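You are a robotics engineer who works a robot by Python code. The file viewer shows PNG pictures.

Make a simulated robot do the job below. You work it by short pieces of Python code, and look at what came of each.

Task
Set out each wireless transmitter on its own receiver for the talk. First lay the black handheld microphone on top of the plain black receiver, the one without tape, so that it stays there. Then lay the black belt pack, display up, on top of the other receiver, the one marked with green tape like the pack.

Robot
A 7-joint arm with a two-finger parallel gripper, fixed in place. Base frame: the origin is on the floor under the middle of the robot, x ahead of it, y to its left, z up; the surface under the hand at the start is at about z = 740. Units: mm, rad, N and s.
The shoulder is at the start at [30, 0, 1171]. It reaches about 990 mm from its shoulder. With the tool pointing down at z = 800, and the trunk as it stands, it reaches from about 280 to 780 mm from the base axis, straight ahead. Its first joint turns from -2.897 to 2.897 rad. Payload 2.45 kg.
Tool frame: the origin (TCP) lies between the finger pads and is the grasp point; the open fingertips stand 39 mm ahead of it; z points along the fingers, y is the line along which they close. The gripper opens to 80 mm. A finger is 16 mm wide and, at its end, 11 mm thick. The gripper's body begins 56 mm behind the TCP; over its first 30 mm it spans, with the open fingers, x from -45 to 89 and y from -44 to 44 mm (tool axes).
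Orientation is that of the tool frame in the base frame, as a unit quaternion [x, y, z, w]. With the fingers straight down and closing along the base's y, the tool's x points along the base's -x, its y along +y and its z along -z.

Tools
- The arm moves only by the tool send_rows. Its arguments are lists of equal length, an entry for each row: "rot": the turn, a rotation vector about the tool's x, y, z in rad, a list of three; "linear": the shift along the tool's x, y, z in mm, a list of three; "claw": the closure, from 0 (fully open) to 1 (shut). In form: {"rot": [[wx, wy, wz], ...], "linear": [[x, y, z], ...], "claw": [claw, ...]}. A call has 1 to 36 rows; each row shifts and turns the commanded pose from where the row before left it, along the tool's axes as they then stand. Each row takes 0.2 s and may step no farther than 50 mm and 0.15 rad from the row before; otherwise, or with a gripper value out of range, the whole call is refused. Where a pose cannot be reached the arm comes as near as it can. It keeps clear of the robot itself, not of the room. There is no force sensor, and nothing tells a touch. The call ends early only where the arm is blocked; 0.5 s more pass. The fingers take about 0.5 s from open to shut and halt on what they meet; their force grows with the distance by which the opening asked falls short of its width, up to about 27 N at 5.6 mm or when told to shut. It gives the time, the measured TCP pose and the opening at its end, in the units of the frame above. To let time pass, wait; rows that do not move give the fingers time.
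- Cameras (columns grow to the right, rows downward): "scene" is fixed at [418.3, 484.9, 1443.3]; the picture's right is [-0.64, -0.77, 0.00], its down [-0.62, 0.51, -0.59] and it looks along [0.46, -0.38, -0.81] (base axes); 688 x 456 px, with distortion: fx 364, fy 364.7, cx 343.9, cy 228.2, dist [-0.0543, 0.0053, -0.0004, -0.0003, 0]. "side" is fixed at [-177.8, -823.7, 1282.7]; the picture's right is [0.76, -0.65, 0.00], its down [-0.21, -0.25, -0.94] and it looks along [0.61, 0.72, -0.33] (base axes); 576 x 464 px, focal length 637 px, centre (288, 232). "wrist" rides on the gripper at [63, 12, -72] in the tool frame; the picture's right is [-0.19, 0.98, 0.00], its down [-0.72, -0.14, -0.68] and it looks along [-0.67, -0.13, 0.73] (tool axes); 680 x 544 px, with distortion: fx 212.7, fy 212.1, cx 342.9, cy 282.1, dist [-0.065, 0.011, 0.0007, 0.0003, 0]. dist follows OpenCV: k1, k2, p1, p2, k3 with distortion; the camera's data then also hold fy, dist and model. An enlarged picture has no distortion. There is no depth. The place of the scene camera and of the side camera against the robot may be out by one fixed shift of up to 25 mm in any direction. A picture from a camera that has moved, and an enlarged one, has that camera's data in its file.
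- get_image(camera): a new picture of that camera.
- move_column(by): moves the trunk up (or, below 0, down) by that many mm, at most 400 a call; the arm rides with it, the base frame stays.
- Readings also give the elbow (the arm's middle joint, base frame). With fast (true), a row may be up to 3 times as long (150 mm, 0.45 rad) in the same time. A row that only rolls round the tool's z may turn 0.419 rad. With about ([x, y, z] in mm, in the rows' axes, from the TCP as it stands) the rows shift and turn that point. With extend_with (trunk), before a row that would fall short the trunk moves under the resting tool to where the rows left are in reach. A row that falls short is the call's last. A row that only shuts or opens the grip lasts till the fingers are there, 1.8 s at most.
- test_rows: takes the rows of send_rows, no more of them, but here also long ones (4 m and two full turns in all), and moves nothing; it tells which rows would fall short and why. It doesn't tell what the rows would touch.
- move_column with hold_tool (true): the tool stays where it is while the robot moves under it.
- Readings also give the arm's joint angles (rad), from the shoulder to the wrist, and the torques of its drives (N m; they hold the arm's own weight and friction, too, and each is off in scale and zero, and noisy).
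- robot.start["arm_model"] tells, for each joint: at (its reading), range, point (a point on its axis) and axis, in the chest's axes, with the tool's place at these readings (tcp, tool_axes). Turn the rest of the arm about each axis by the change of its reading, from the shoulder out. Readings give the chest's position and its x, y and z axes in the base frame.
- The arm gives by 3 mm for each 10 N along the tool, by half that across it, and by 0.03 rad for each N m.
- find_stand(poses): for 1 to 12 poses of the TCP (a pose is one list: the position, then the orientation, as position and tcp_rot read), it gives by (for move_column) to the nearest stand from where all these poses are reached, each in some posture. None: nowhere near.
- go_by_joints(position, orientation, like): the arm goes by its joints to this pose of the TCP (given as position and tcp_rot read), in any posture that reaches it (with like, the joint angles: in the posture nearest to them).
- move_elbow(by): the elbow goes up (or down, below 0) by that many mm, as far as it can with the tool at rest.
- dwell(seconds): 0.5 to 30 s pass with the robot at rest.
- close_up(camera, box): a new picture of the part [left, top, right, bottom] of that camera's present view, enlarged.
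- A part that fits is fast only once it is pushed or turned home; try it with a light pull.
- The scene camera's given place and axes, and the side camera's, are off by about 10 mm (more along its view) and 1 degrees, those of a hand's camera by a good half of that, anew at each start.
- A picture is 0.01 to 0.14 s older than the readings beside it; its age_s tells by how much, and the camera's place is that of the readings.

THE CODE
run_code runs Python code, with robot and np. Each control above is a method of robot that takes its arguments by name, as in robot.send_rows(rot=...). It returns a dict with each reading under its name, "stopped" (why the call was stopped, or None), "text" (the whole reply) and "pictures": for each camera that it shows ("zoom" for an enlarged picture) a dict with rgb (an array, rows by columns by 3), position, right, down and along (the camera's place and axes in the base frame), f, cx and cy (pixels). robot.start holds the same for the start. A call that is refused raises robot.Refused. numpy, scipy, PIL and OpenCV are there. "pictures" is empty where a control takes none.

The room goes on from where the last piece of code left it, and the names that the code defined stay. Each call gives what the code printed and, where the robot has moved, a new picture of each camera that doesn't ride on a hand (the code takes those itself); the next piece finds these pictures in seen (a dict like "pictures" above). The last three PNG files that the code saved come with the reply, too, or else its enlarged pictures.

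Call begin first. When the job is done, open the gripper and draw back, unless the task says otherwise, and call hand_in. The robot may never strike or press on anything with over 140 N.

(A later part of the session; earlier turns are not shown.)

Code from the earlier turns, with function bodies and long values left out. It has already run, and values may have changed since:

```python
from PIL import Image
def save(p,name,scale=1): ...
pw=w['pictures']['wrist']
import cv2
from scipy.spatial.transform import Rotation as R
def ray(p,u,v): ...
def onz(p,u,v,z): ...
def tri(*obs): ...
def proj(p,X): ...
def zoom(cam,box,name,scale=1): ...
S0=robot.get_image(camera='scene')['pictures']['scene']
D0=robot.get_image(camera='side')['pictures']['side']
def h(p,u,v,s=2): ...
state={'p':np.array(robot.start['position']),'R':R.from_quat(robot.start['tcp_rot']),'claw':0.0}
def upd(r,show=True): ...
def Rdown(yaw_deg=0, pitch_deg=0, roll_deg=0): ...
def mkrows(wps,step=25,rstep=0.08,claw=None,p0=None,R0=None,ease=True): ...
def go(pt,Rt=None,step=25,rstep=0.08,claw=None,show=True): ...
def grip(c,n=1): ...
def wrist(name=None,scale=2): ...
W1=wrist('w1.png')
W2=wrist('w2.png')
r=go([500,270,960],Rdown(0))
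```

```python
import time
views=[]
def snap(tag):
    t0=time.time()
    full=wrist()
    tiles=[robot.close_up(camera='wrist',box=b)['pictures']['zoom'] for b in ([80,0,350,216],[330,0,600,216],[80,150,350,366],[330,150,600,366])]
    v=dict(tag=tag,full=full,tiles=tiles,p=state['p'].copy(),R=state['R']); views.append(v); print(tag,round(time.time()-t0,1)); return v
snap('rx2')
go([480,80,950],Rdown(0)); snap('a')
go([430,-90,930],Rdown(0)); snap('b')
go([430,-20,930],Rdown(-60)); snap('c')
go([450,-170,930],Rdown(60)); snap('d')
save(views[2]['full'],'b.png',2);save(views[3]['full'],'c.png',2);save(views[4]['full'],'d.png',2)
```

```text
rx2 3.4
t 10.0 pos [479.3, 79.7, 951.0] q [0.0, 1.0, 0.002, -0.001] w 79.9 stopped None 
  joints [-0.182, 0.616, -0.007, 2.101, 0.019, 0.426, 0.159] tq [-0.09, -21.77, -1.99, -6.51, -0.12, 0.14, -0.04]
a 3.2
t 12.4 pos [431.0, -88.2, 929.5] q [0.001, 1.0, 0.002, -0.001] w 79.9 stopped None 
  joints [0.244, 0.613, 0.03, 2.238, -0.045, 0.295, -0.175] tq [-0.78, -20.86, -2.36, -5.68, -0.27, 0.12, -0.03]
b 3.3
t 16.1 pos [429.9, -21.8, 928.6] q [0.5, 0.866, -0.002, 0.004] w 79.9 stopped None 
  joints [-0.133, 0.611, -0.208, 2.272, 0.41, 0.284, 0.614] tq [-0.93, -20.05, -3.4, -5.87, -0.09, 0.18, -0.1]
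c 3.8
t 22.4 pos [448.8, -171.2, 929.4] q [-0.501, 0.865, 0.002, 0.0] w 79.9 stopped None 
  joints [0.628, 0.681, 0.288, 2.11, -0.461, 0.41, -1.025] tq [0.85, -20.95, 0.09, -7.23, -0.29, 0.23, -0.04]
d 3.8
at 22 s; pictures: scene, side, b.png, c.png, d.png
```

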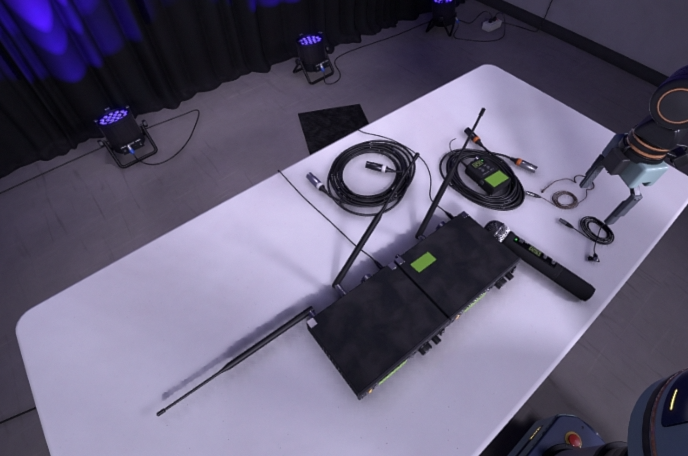

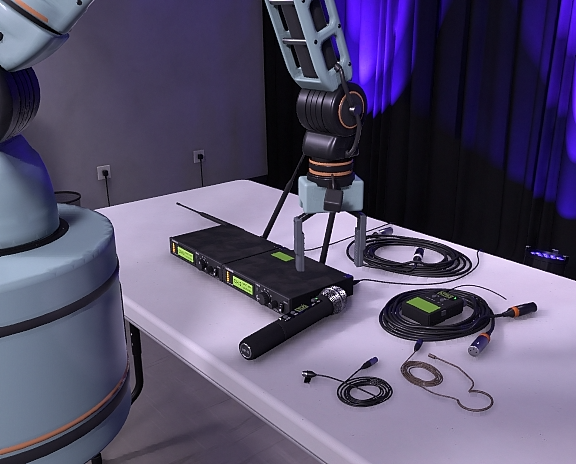

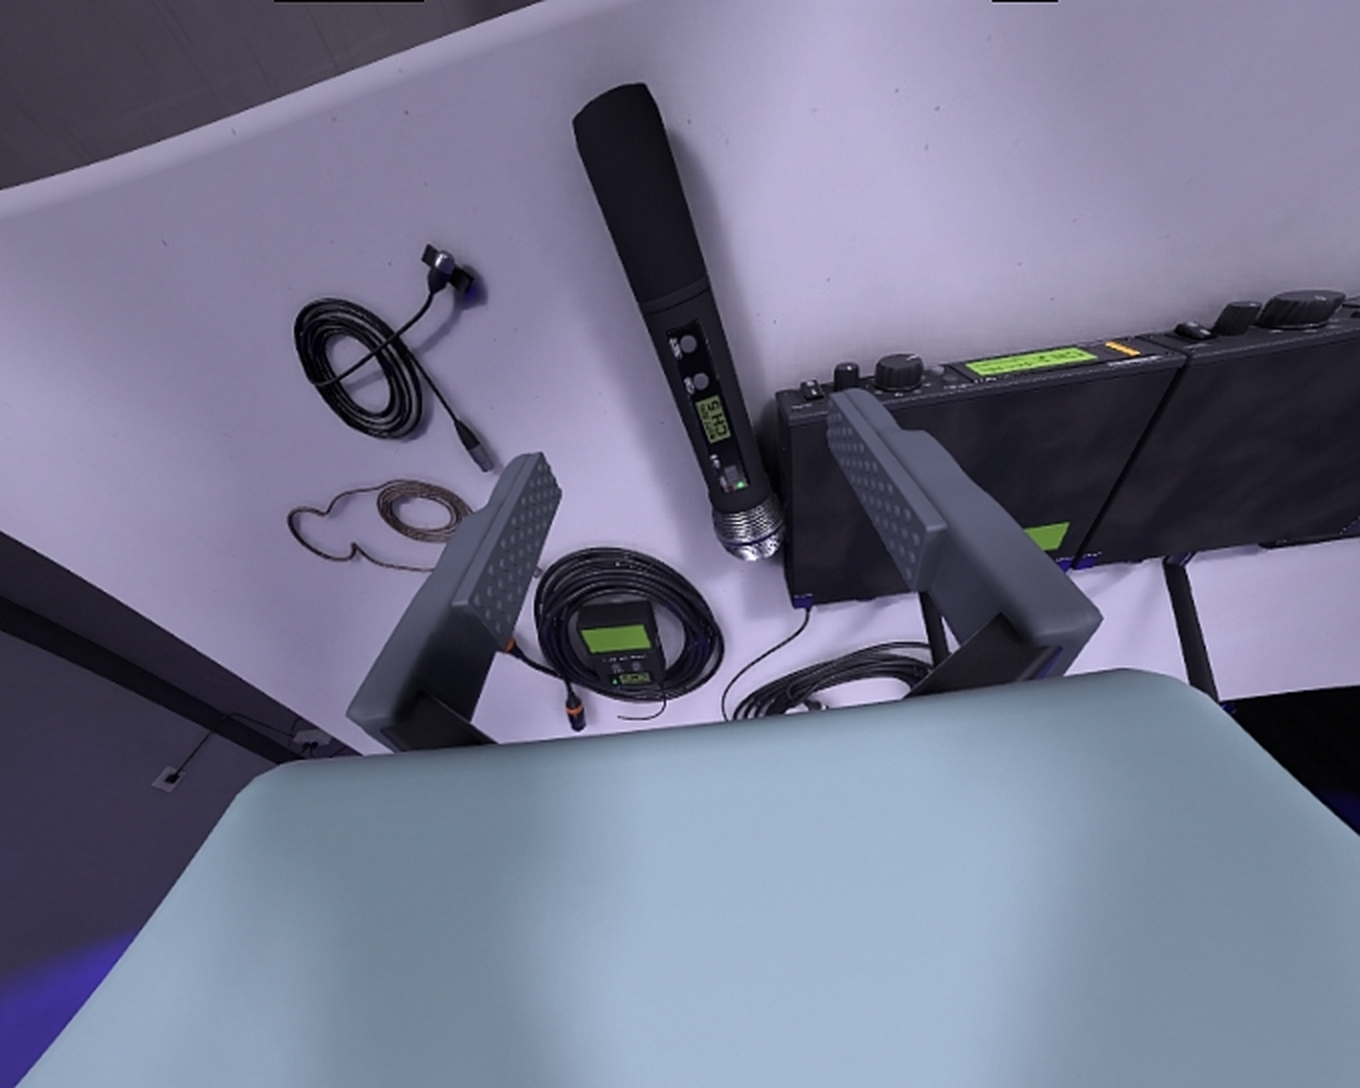

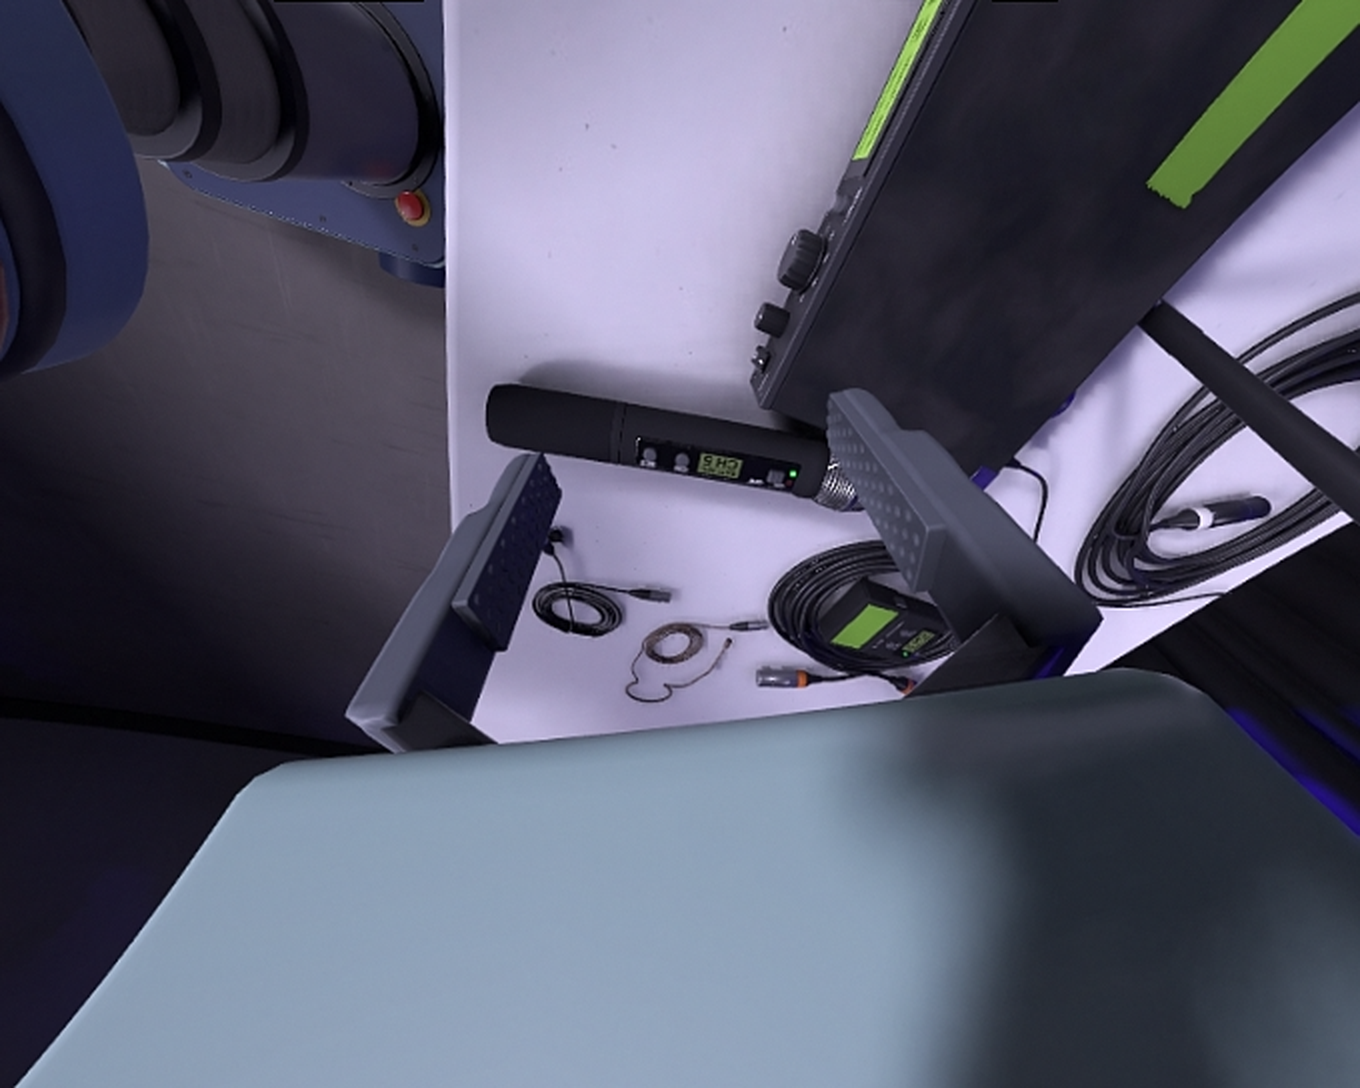

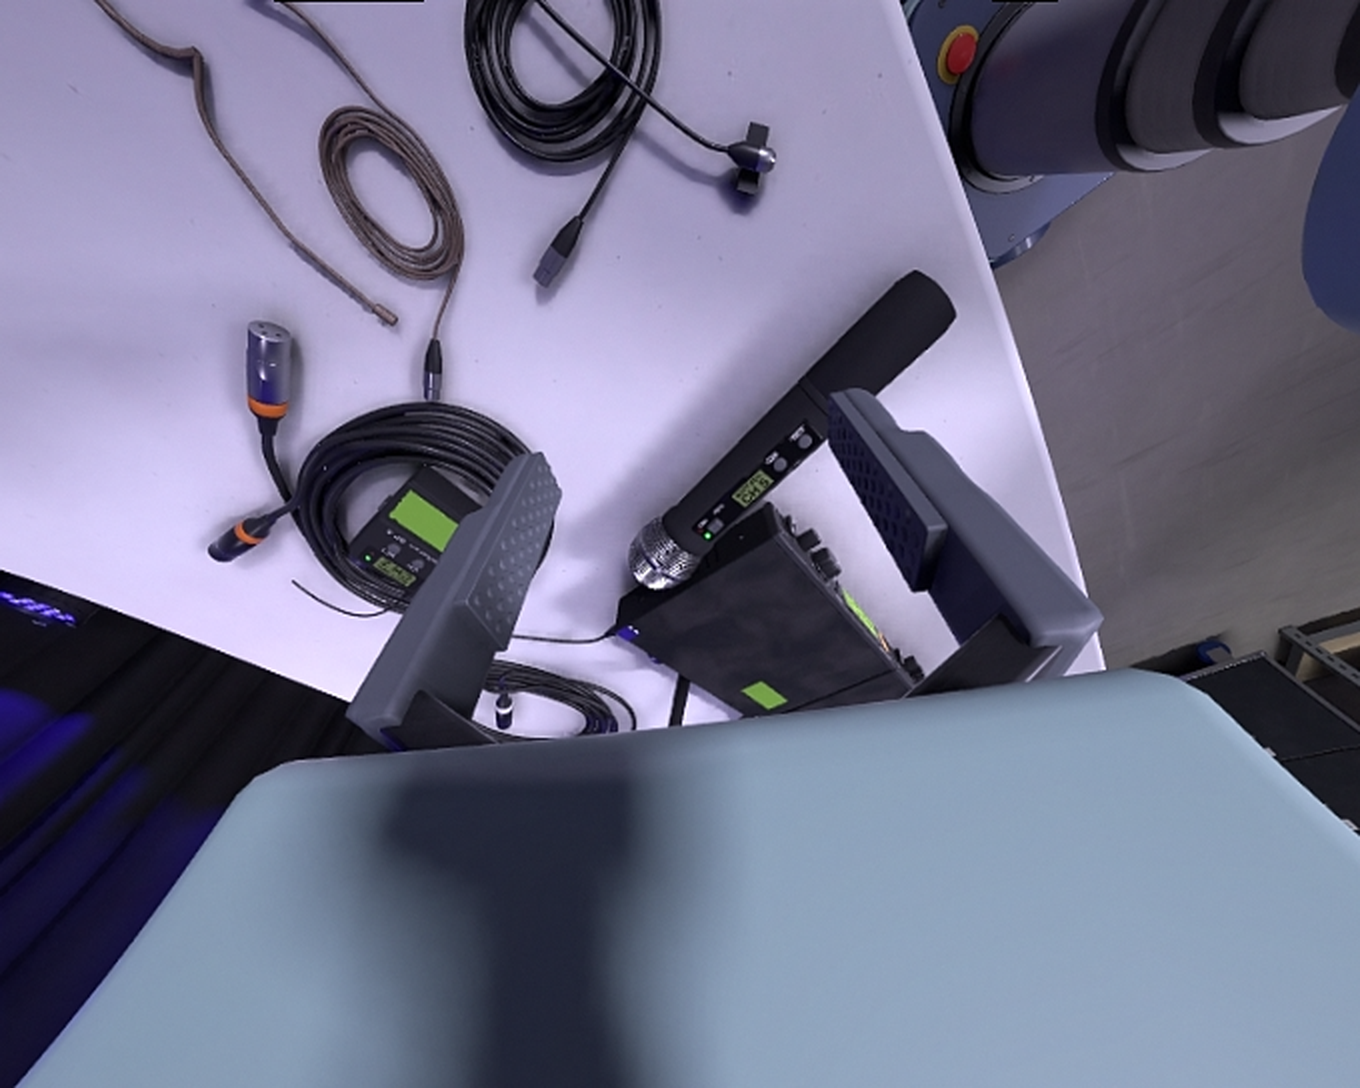

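```python
go([560,-230,930],Rdown(0)); snap('e')
go([650,-200,910],Rdown(0)); snap('f')
go([640,-290,910],Rdown(60)); snap('g')
save(views[5]['full'],'e.png',2);save(views[6]['full'],'f.png',2);save(views[7]['full'],'g.png',2)
```

```text
t 26.2 pos [561.1, -229.1, 929.9] q [-0.001, 1.0, 0.001, 0.0] w 79.9 stopped None 
  joints [0.461, 0.836, 0.077, 1.684, -0.094, 0.625, -0.335] tq [-0.02, -27.18, -0.65, -7.71, -0.06, 0.08, -0.06]
e 4.1
t 27.9 pos [649.5, -199.0, 909.1] q [0.003, 1.0, -0.001, 0.001] w 79.9 stopped None 
  joints [0.353, 1.002, 0.066, 1.375, -0.084, 0.766, -0.25] tq [0.13, -29.51, -1.14, -9.75, -0.23, 0.07, -0.1]
f 4.1
t 31.6 pos [640.8, -289.5, 911.4] q [-0.501, 0.866, 0.0, -0.002] w 79.9 stopped None 
  joints [0.616, 1.08, 0.309, 1.25, -0.363, 0.867, -1.274] tq [0.42, -30.59, 0.94, -9.86, -0.39, 0.16, -0.1]
g 3.7
at 32 s; pictures: scene, side, e.png, f.png, g.png
```

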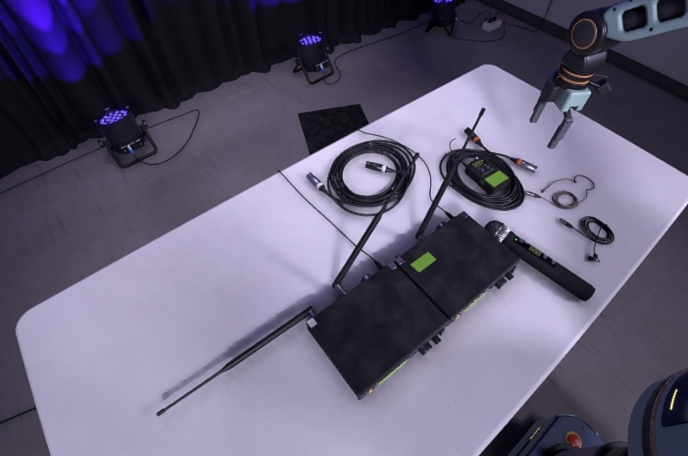

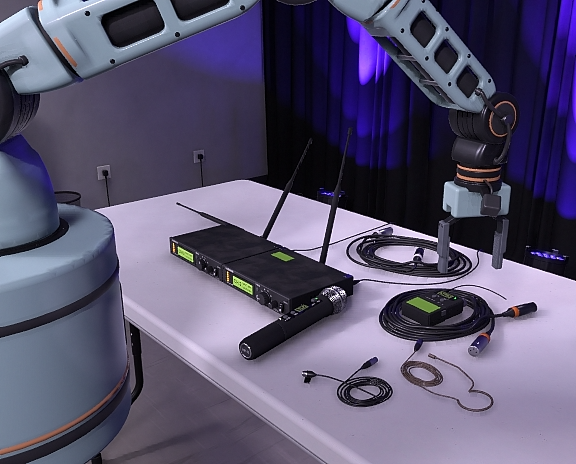

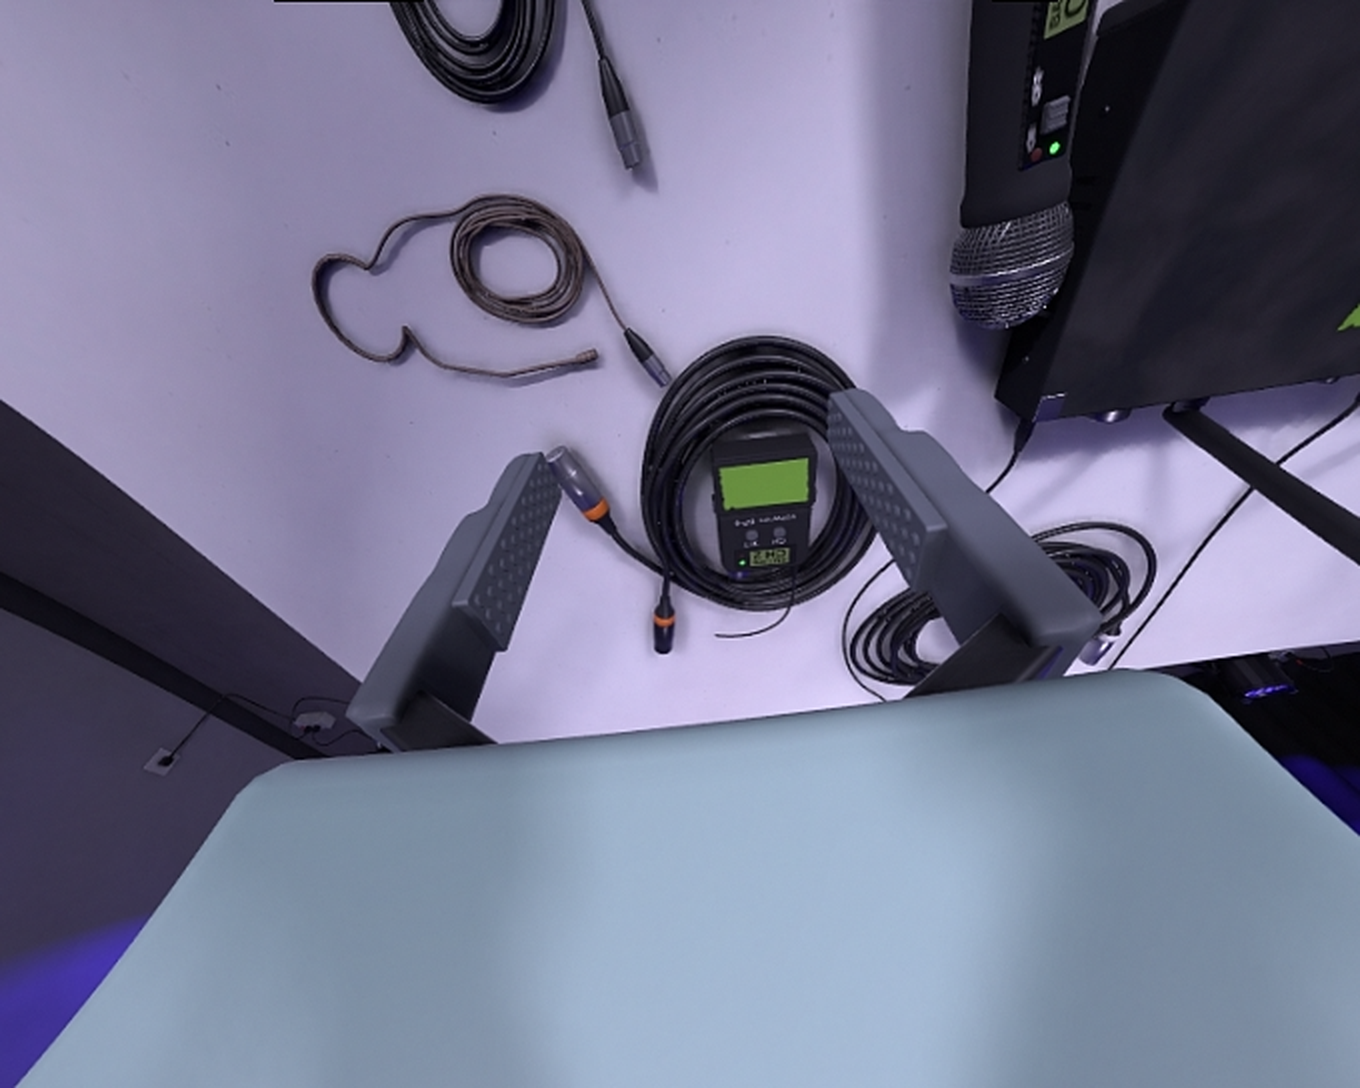

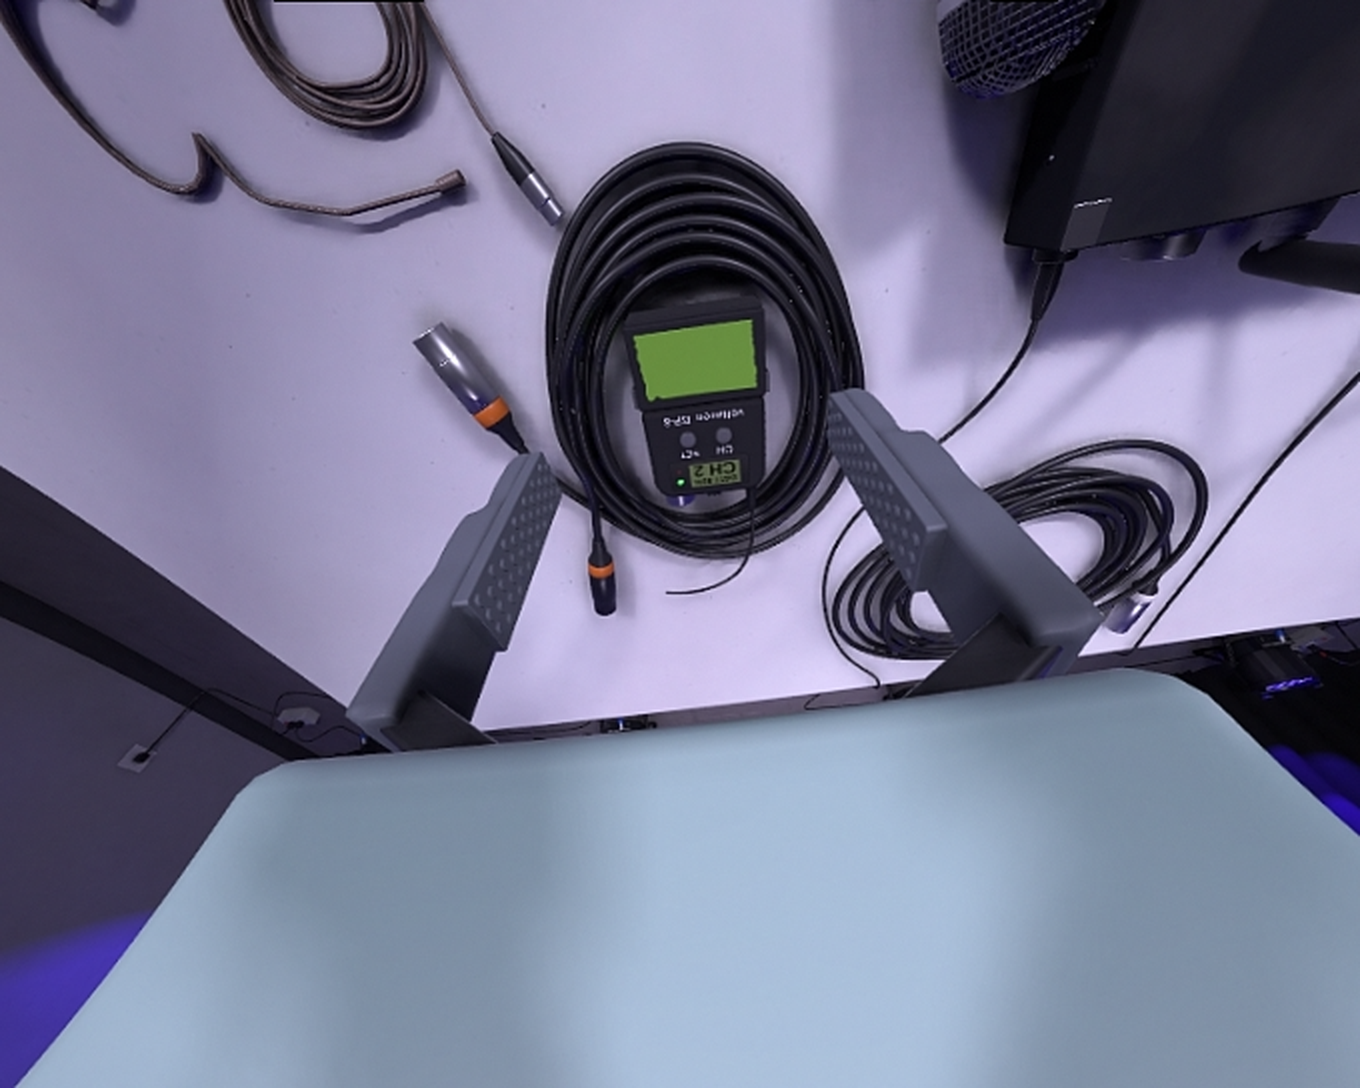

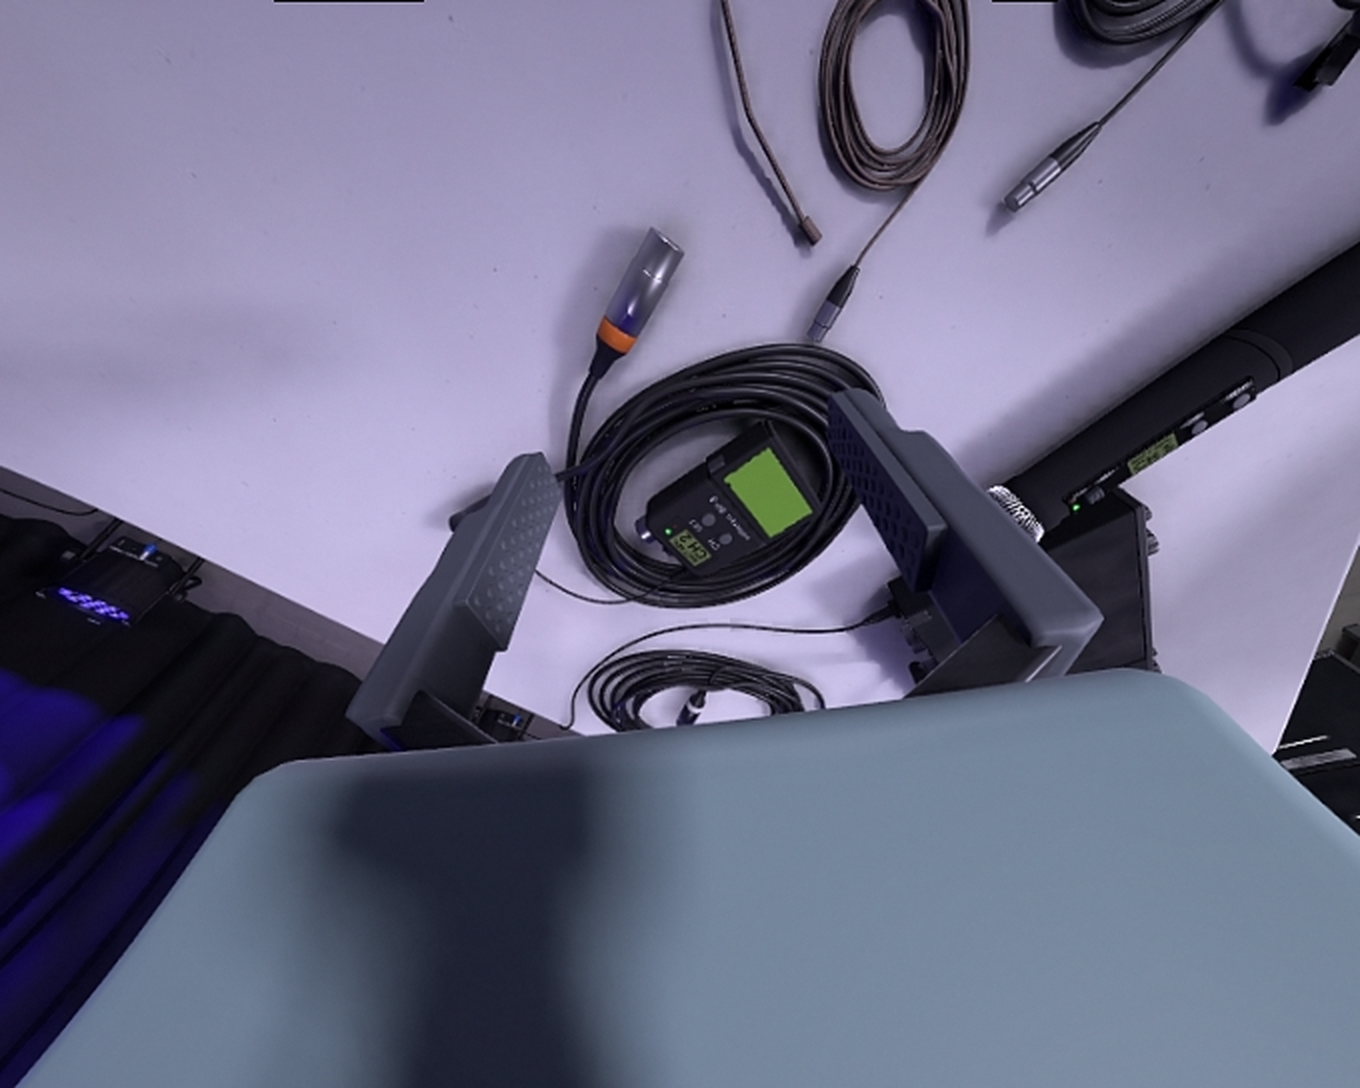

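```python
from scipy.optimize import least_squares
V={v['tag']:v['full'] for v in views}; V.update(w0=pw,w1=W1,w2=W2)
obs={
'micled':dict(w0=(641,314),w1=(750,468),w2=(456,523),rx2=(211,471),b=(740,485),c=(793,474),d=(708,536),e=(1054,148),g=(1075,508)),
'SET':dict(w0=(582,175),w1=(714,361),w2=(379,437),b=(689,343),c=(650,454),d=(805,441)),
'CH':dict(w0=(597,209),w1=(722,388),b=(701,380),c=(682,459),d=(780,464)),
'packled':dict(w0=(562,547),w1=(640,641),b=(615,681),c=(906,654),d=(368,558),e=(742,563),f=(681,483),g=(668,532),rx2=(285,652)),
'packSET':dict(e=(752,535),f=(688,439),g=(709,520),d=(393,549)),
'packCH':dict(e=(780,532),f=(724,435),g=(727,539)),
'spot1':dict(w1=(894,191),w2=(515,281),b=(937,107),c=(587,126)),
'spot2':dict(w1=(513,193),b=(406,112),d=(827,88)),
'spot3':dict(w2=(935,108),rx2=(888,46)),
'spot4':dict(w2=(809,231),rx2=(773,108)),
'spot5':dict(w2=(746,173),rx2=(647,41)),
'spot6':dict(f=(543,106),g=(880,297)),
'fm':dict(w0=(1002,180),w1=(1090,371),w2=(739,432),rx2=(511,341),b=(1189,357)),
'anttip':dict(w0=(574,603),w1=(639,679),b=(618,717),d=(293,581),e=(716,635),f=(667,593)),
'rxspot':dict(e=(1107,109),d=(741,537)),
}
del obs['spot3']
def corr(p,x):
    M=np.c_[p['right'],p['down'],p['along']]
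    M2=M@R.from_rotvec(x[:3]).as_matrix()
    q=dict(p); q['position']=np.array(p['position'])+M@x[3:6]; q['right'],q['down'],q['along']=M2.T
    return q
names=list(obs)
X0=np.array([tri(*[h(V[k],*uv) for k,uv in obs[n].items()])[0] for n in names])
def res(x):
    out=[];C={k:corr(p,x) for k,p in V.items()}
    for i,n in enumerate(names):
        for k,uv in obs[n].items():
            out+=list(proj(C[k],x[6+3*i:9+3*i])-np.array(h(None,*uv)[1:]))
    return np.r_[out,x[:3]/0.02*0.5,x[3:6]/8*0.5]
x0=np.r_[np.zeros(6),X0.ravel()]
print('before',np.sqrt(np.mean(res(x0)**2)))
s=least_squares(res,x0,loss='soft_l1',f_scale=0.7,x_scale=np.r_[[.01]*3,np.ones(len(x0)-3)])
print('after',np.sqrt(np.mean(s.fun**2)),s.x[:6].round(4))
j=0
for i,n in enumerate(names):
    m=len(obs[n]); print(n,s.x[6+3*i:9+3*i].round(1),np.linalg.norm(s.fun[j:j+2*m].reshape(-1,2),axis=1).round(1)); j+=2*m
cal=s.x[:6].copy()
```

```text
before 3.4671260368672856
after 4.360283831499797 [ 0.0049  0.0086  0.0127 -1.1813  4.0737  4.6358]
micled [515.5 -70.4 781.3] [0.4 0.9 0.5 0.9 0.4 0.2 0.2 0.2 0.7]
SET [431.6 -85.6 779.5] [0.6 0.9 0.4 0.3 0.1 0.4]
CH [450.2 -82.7 779.3] [0.3 0.6 0.2 0.3 0.1]
packled [ 718.6 -215.3  771.5] [0.5 0.3 0.2 0.7 0.6 0.3 0.1 0.7 0.5]
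packSET [ 692.  -206.2  773.9] [0.1 0.5 0.  0.7]
packCH [ 693.3 -187.   774. ] [0.1 0.2 0.2]
spot1 [364.6  41.8 735.3] [0.8 1.1 0.3 0.6]
spot2 [ 319.5 -189.5  730.9] [ 0.5  3.  24. ]
spot4 [ 324.5  532.5 -472.2] [38.6  1.9]
spot5 [297.6 266.  283.6] [19.2  1.3]
spot6 [ 553.3 -235.9  738.8] [0.3 0.5]
fm [485.1 175.4 778.2] [2.9 0.6 0.9 0.5 0.2]
anttip [ 831.4 -250.9  746.5] [0.5 0.4 0.5 0.5 0.3 0.5]
rxspot [507.7 -39.5 761. ] [0.2 0.4]
at 32 s; pictures: none, as the robot has not moved
```

```python
for k in ['spot2','spot4','spot5']: obs.pop(k,None)
obs['fm'].pop('w0',None)
names=list(obs)
X0=np.array([tri(*[h(V[k],*uv) for k,uv in obs[n].items()])[0] for n in names])
x0=np.r_[np.zeros(6),X0.ravel()]
s=least_squares(res,x0,loss='soft_l1',f_scale=0.7,x_scale=np.r_[[.01]*3,np.ones(len(x0)-3)])
print('after',np.sqrt(np.mean(s.fun**2)),s.x[:6].round(4))
j=0
for i,n in enumerate(names):
    m=len(obs[n]); print(n,s.x[6+3*i:9+3*i].round(1),np.linalg.norm(s.fun[j:j+2*m].reshape(-1,2),axis=1).round(1)); j+=2*m
cal=s.x[:6].copy()
def C(p): return corr(p,cal)
def projN(p,X):
    d=X-p['position']; w=d@p['along']; x=d@p['right']/w; y=d@p['down']/w
    if p.get('dist') is not None:
        k1,k2,p1,p2,k3=p['dist']; r2=x*x+y*y; s=1+k1*r2+k2*r2*r2+k3*r2**3
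        x,y=x*s+2*p1*x*y+p2*(r2+2*x*x), y*s+p1*(r2+2*y*y)+2*p2*x*y
    return p['cx']+p['f']*x,p['cy']+p.get('fy',p['f'])*y,w
def ortho(pics,xr,yr,z,ppm=4,name=None,grid=20,gamma=0.6,marks=None):
    # image: right=+y, down=+x
    xs=np.arange(xr[0],xr[1],1/ppm); ys=np.arange(yr[0],yr[1],1/ppm)
    Y,X=np.meshgrid(ys,xs); P=np.stack([X,Y,np.full_like(X,z)],-1)
    out=np.zeros(X.shape+(3,),np.uint8)
    for p in pics:
        u,v,w=projN(p,P); H,W=p['rgb'].shape[:2]
        m=(u>=0)&(u<W-1)&(v>=0)&(v<H-1)&(w>0)
        im=cv2.remap(p['rgb'].astype(np.uint8),u.astype(np.float32),v.astype(np.float32),cv2.INTER_CUBIC)
        out[m]=im[m]
    out=(255*(out/255.)**gamma).astype(np.uint8).copy()
    if grid:
        ov=out.copy()
        for x in range(int(np.ceil(xr[0]/grid)*grid),int(xr[1]),grid):
            r_=int(round((x-xr[0])*ppm)); cv2.line(ov,(0,r_),(out.shape[1],r_),(255,255,0),1); cv2.putText(out,str(x),(2,r_-2),0,0.45,(255,0,0),1);cv2.putText(ov,str(x),(2,r_-2),0,0.45,(255,0,0),1)
        for y in range(int(np.ceil(yr[0]/grid)*grid),int(yr[1]),grid):
            c_=int(round((y-yr[0])*ppm)); cv2.line(ov,(c_,0),(c_,out.shape[0]),(255,255,0),1); cv2.putText(out,str(y),(c_+2,12),0,0.45,(255,0,0),1);cv2.putText(ov,str(y),(c_+2,12),0,0.45,(255,0,0),1)
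        out=cv2.addWeighted(out,0.7,ov,0.3,0)
    if marks:
        for poly in marks:
            pts=np.array([[(q[1]-yr[0])*ppm,(q[0]-xr[0])*ppm] for q in poly]).round().astype(np.int32); cv2.polylines(out,[pts],True,(255,0,0),1)
    if name: Image.fromarray(out).save(name)
    return out
VV={v['tag']:v for v in views}
def allp(v): return [C(v['full'])]+[C(t) for t in v['tiles']]
ortho(allp(VV['b']),(300,620),(-180,0),760,4,'o1.png')
ortho(allp(VV['f']),(560,860),(-320,-80),773,4,'o2.png')
ortho(allp(VV['rx2']),(440,700),(130,430),781,4,'o3.png');
```

```text
after 0.3326379912812541 [ 0.006   0.0078  0.0121 -1.1426  3.9447  5.2983]
micled [515.6 -70.6 780.6] [0.3 0.9 0.5 0.8 0.3 0.1 0.1 0.1 0.9]
SET [431.6 -85.8 778.9] [0.5 0.9 0.5 0.3 0.1 0.2]
CH [450.2 -82.9 778.7] [0.2 0.6 0.3 0.3 0.2]
packled [ 718.6 -215.5  770.9] [0.4 0.4 0.3 0.4 0.5 0.3 0.1 0.7 0.4]
packSET [ 692.  -206.3  773.3] [0.2 0.5 0.1 0.7]
packCH [ 693.4 -187.2  773.3] [0.1 0.2 0.2]
spot1 [364.6  41.6 734.5] [0.8 0.9 0.4 0.7]
spot6 [ 553.4 -236.   738.4] [0.2 0.3]
fm [485.4 175.1 777.3] [0.8 0.7 0.3 0.2]
anttip [ 831.1 -251.1  745.9] [0.5 0.4 0.4 0.5 0.3 0.4]
rxspot [507.8 -39.8 760.5] [0.2 0.3]
at 32 s; pictures: o1.png, o2.png, o3.png
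```

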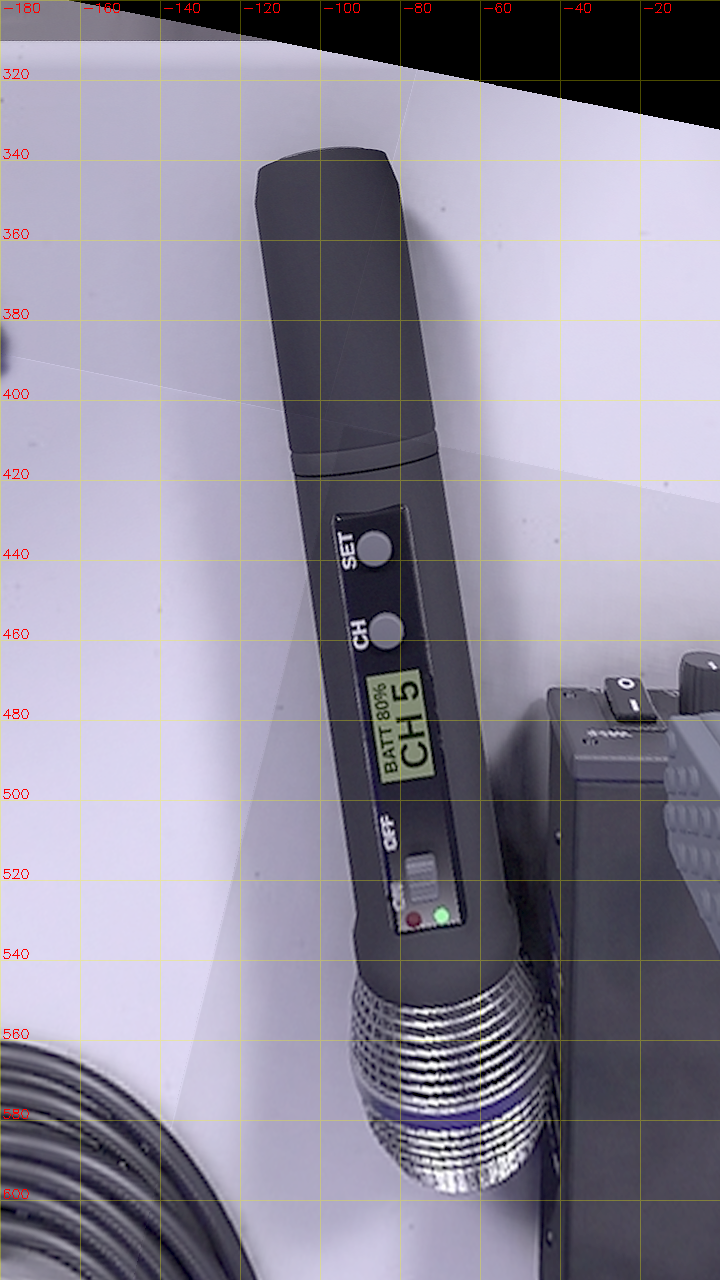

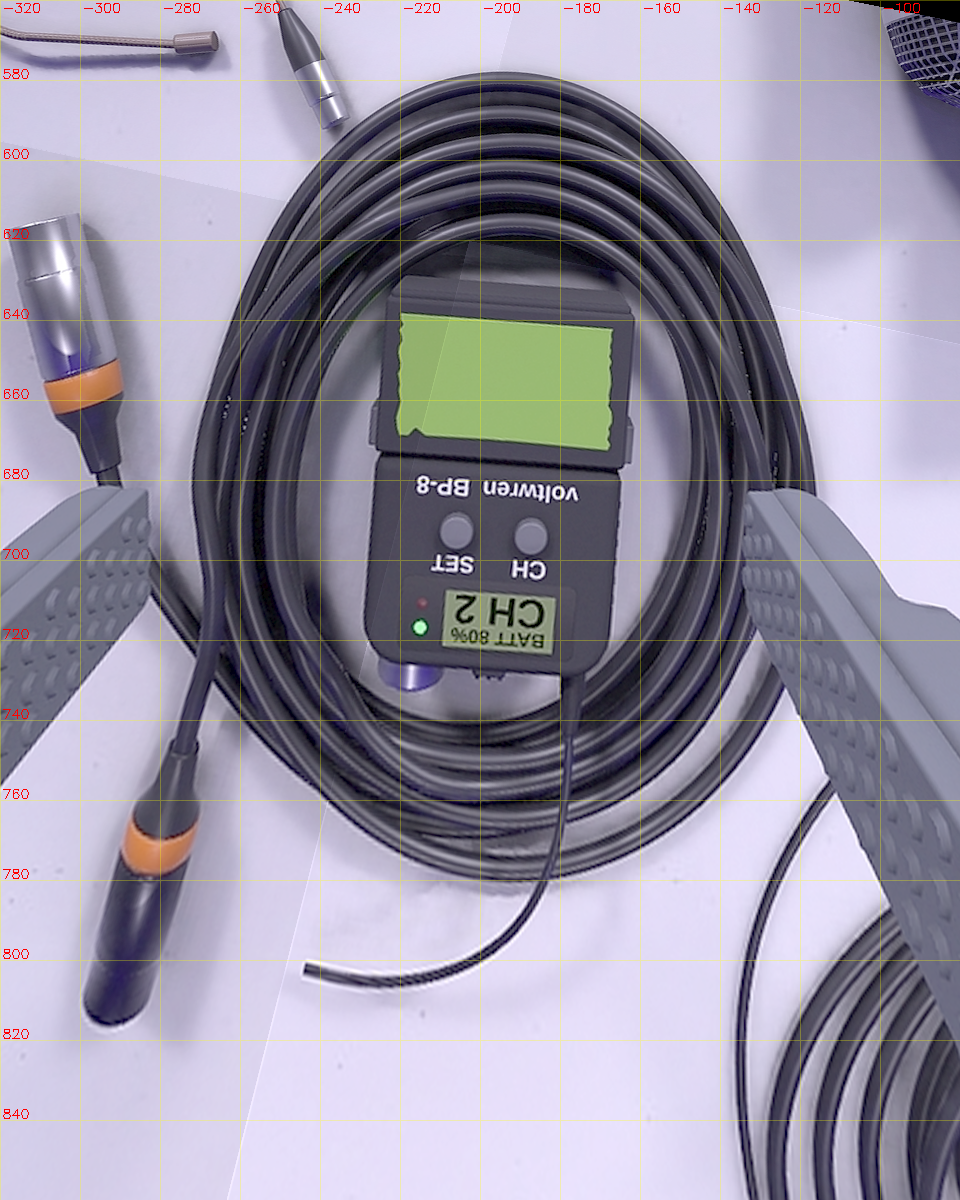

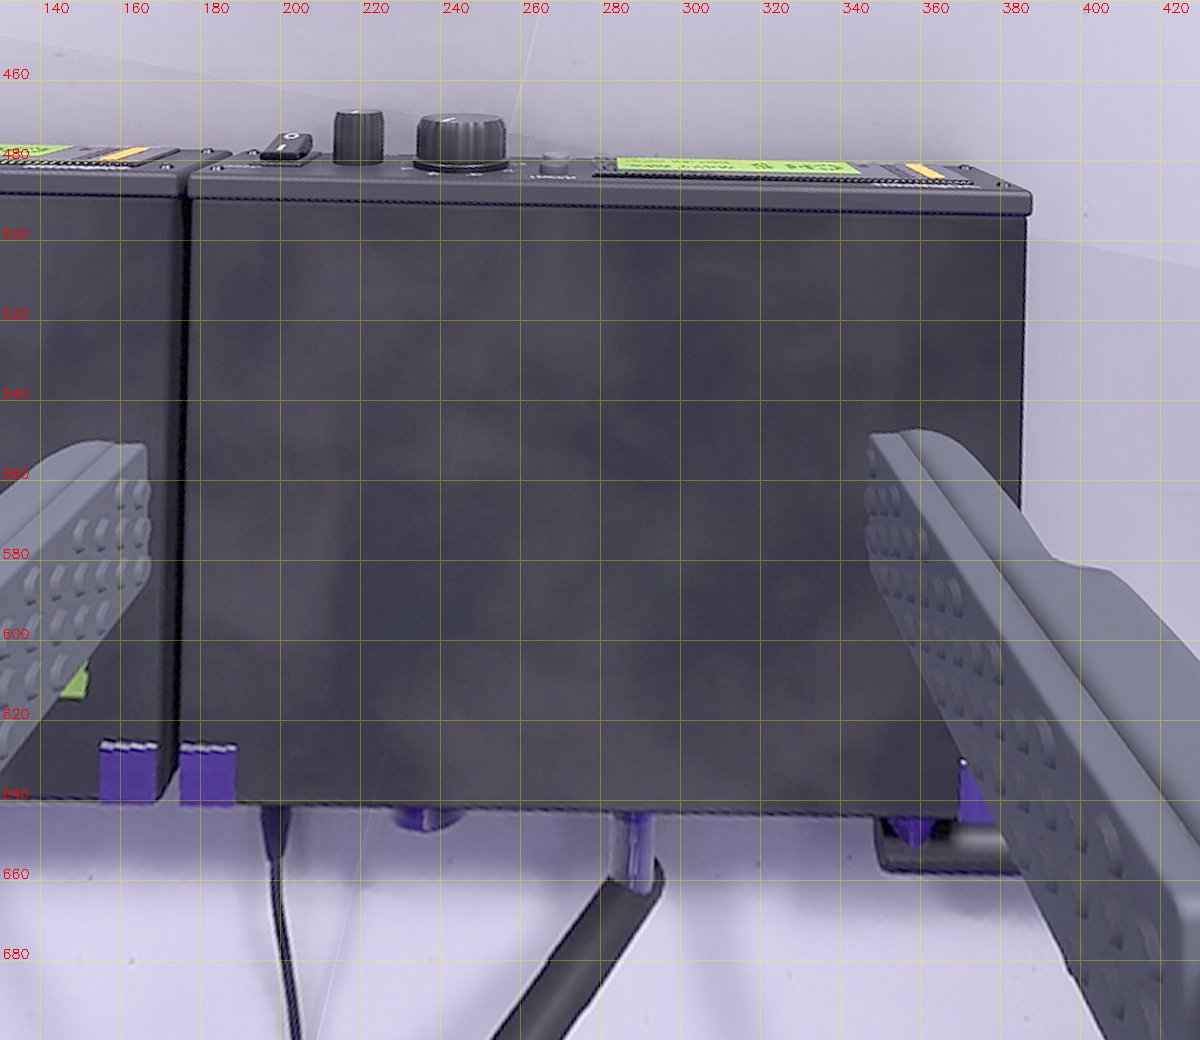

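```python
go([520,-200,930],Rdown(0,30)); snap('h')
go([480,-140,930],Rdown(0,-20)); snap('i')
go([480,-160,930],Rdown(0,0,25)); snap('j')
save(VV.setdefault('h',views[-3])['full'],'h.png',2);save(VV.setdefault('i',views[-2])['full'],'i.png',2);save(VV.setdefault('j',views[-1])['full'],'j.png',2)
```

```text
t 35.3 pos [520.8, -202.1, 930.5] q [-0.002, 0.967, 0.001, -0.256] w 79.9 stopped None 
  joints [0.314, 0.965, -0.024, 1.485, -0.152, 1.19, -0.244] tq [0.43, -27.69, -2.46, -8.9, -0.31, 0.78, -0.01]
h 3.4
t 38.3 pos [479.3, -138.2, 928.5] q [0.0, 0.985, -0.003, 0.17] w 79.9 stopped None 
  joints [0.518, 0.649, 0.194, 2.251, -0.066, -0.072, -0.316] tq [0.58, -20.4, -0.68, -5.34, -0.35, -0.32, 0.0]
i 3.8
t 40.6 pos [479.5, -161.2, 930.7] q [-0.002, 0.976, 0.217, 0.0] w 79.9 stopped None 
  joints [0.923, 0.862, 0.545, 1.908, -0.037, 0.674, -0.473] tq [-0.16, -23.17, 2.99, -5.75, 0.18, 0.34, -0.04]
j 3.8
at 41 s; pictures: scene, side, h.png, i.png, j.png
```

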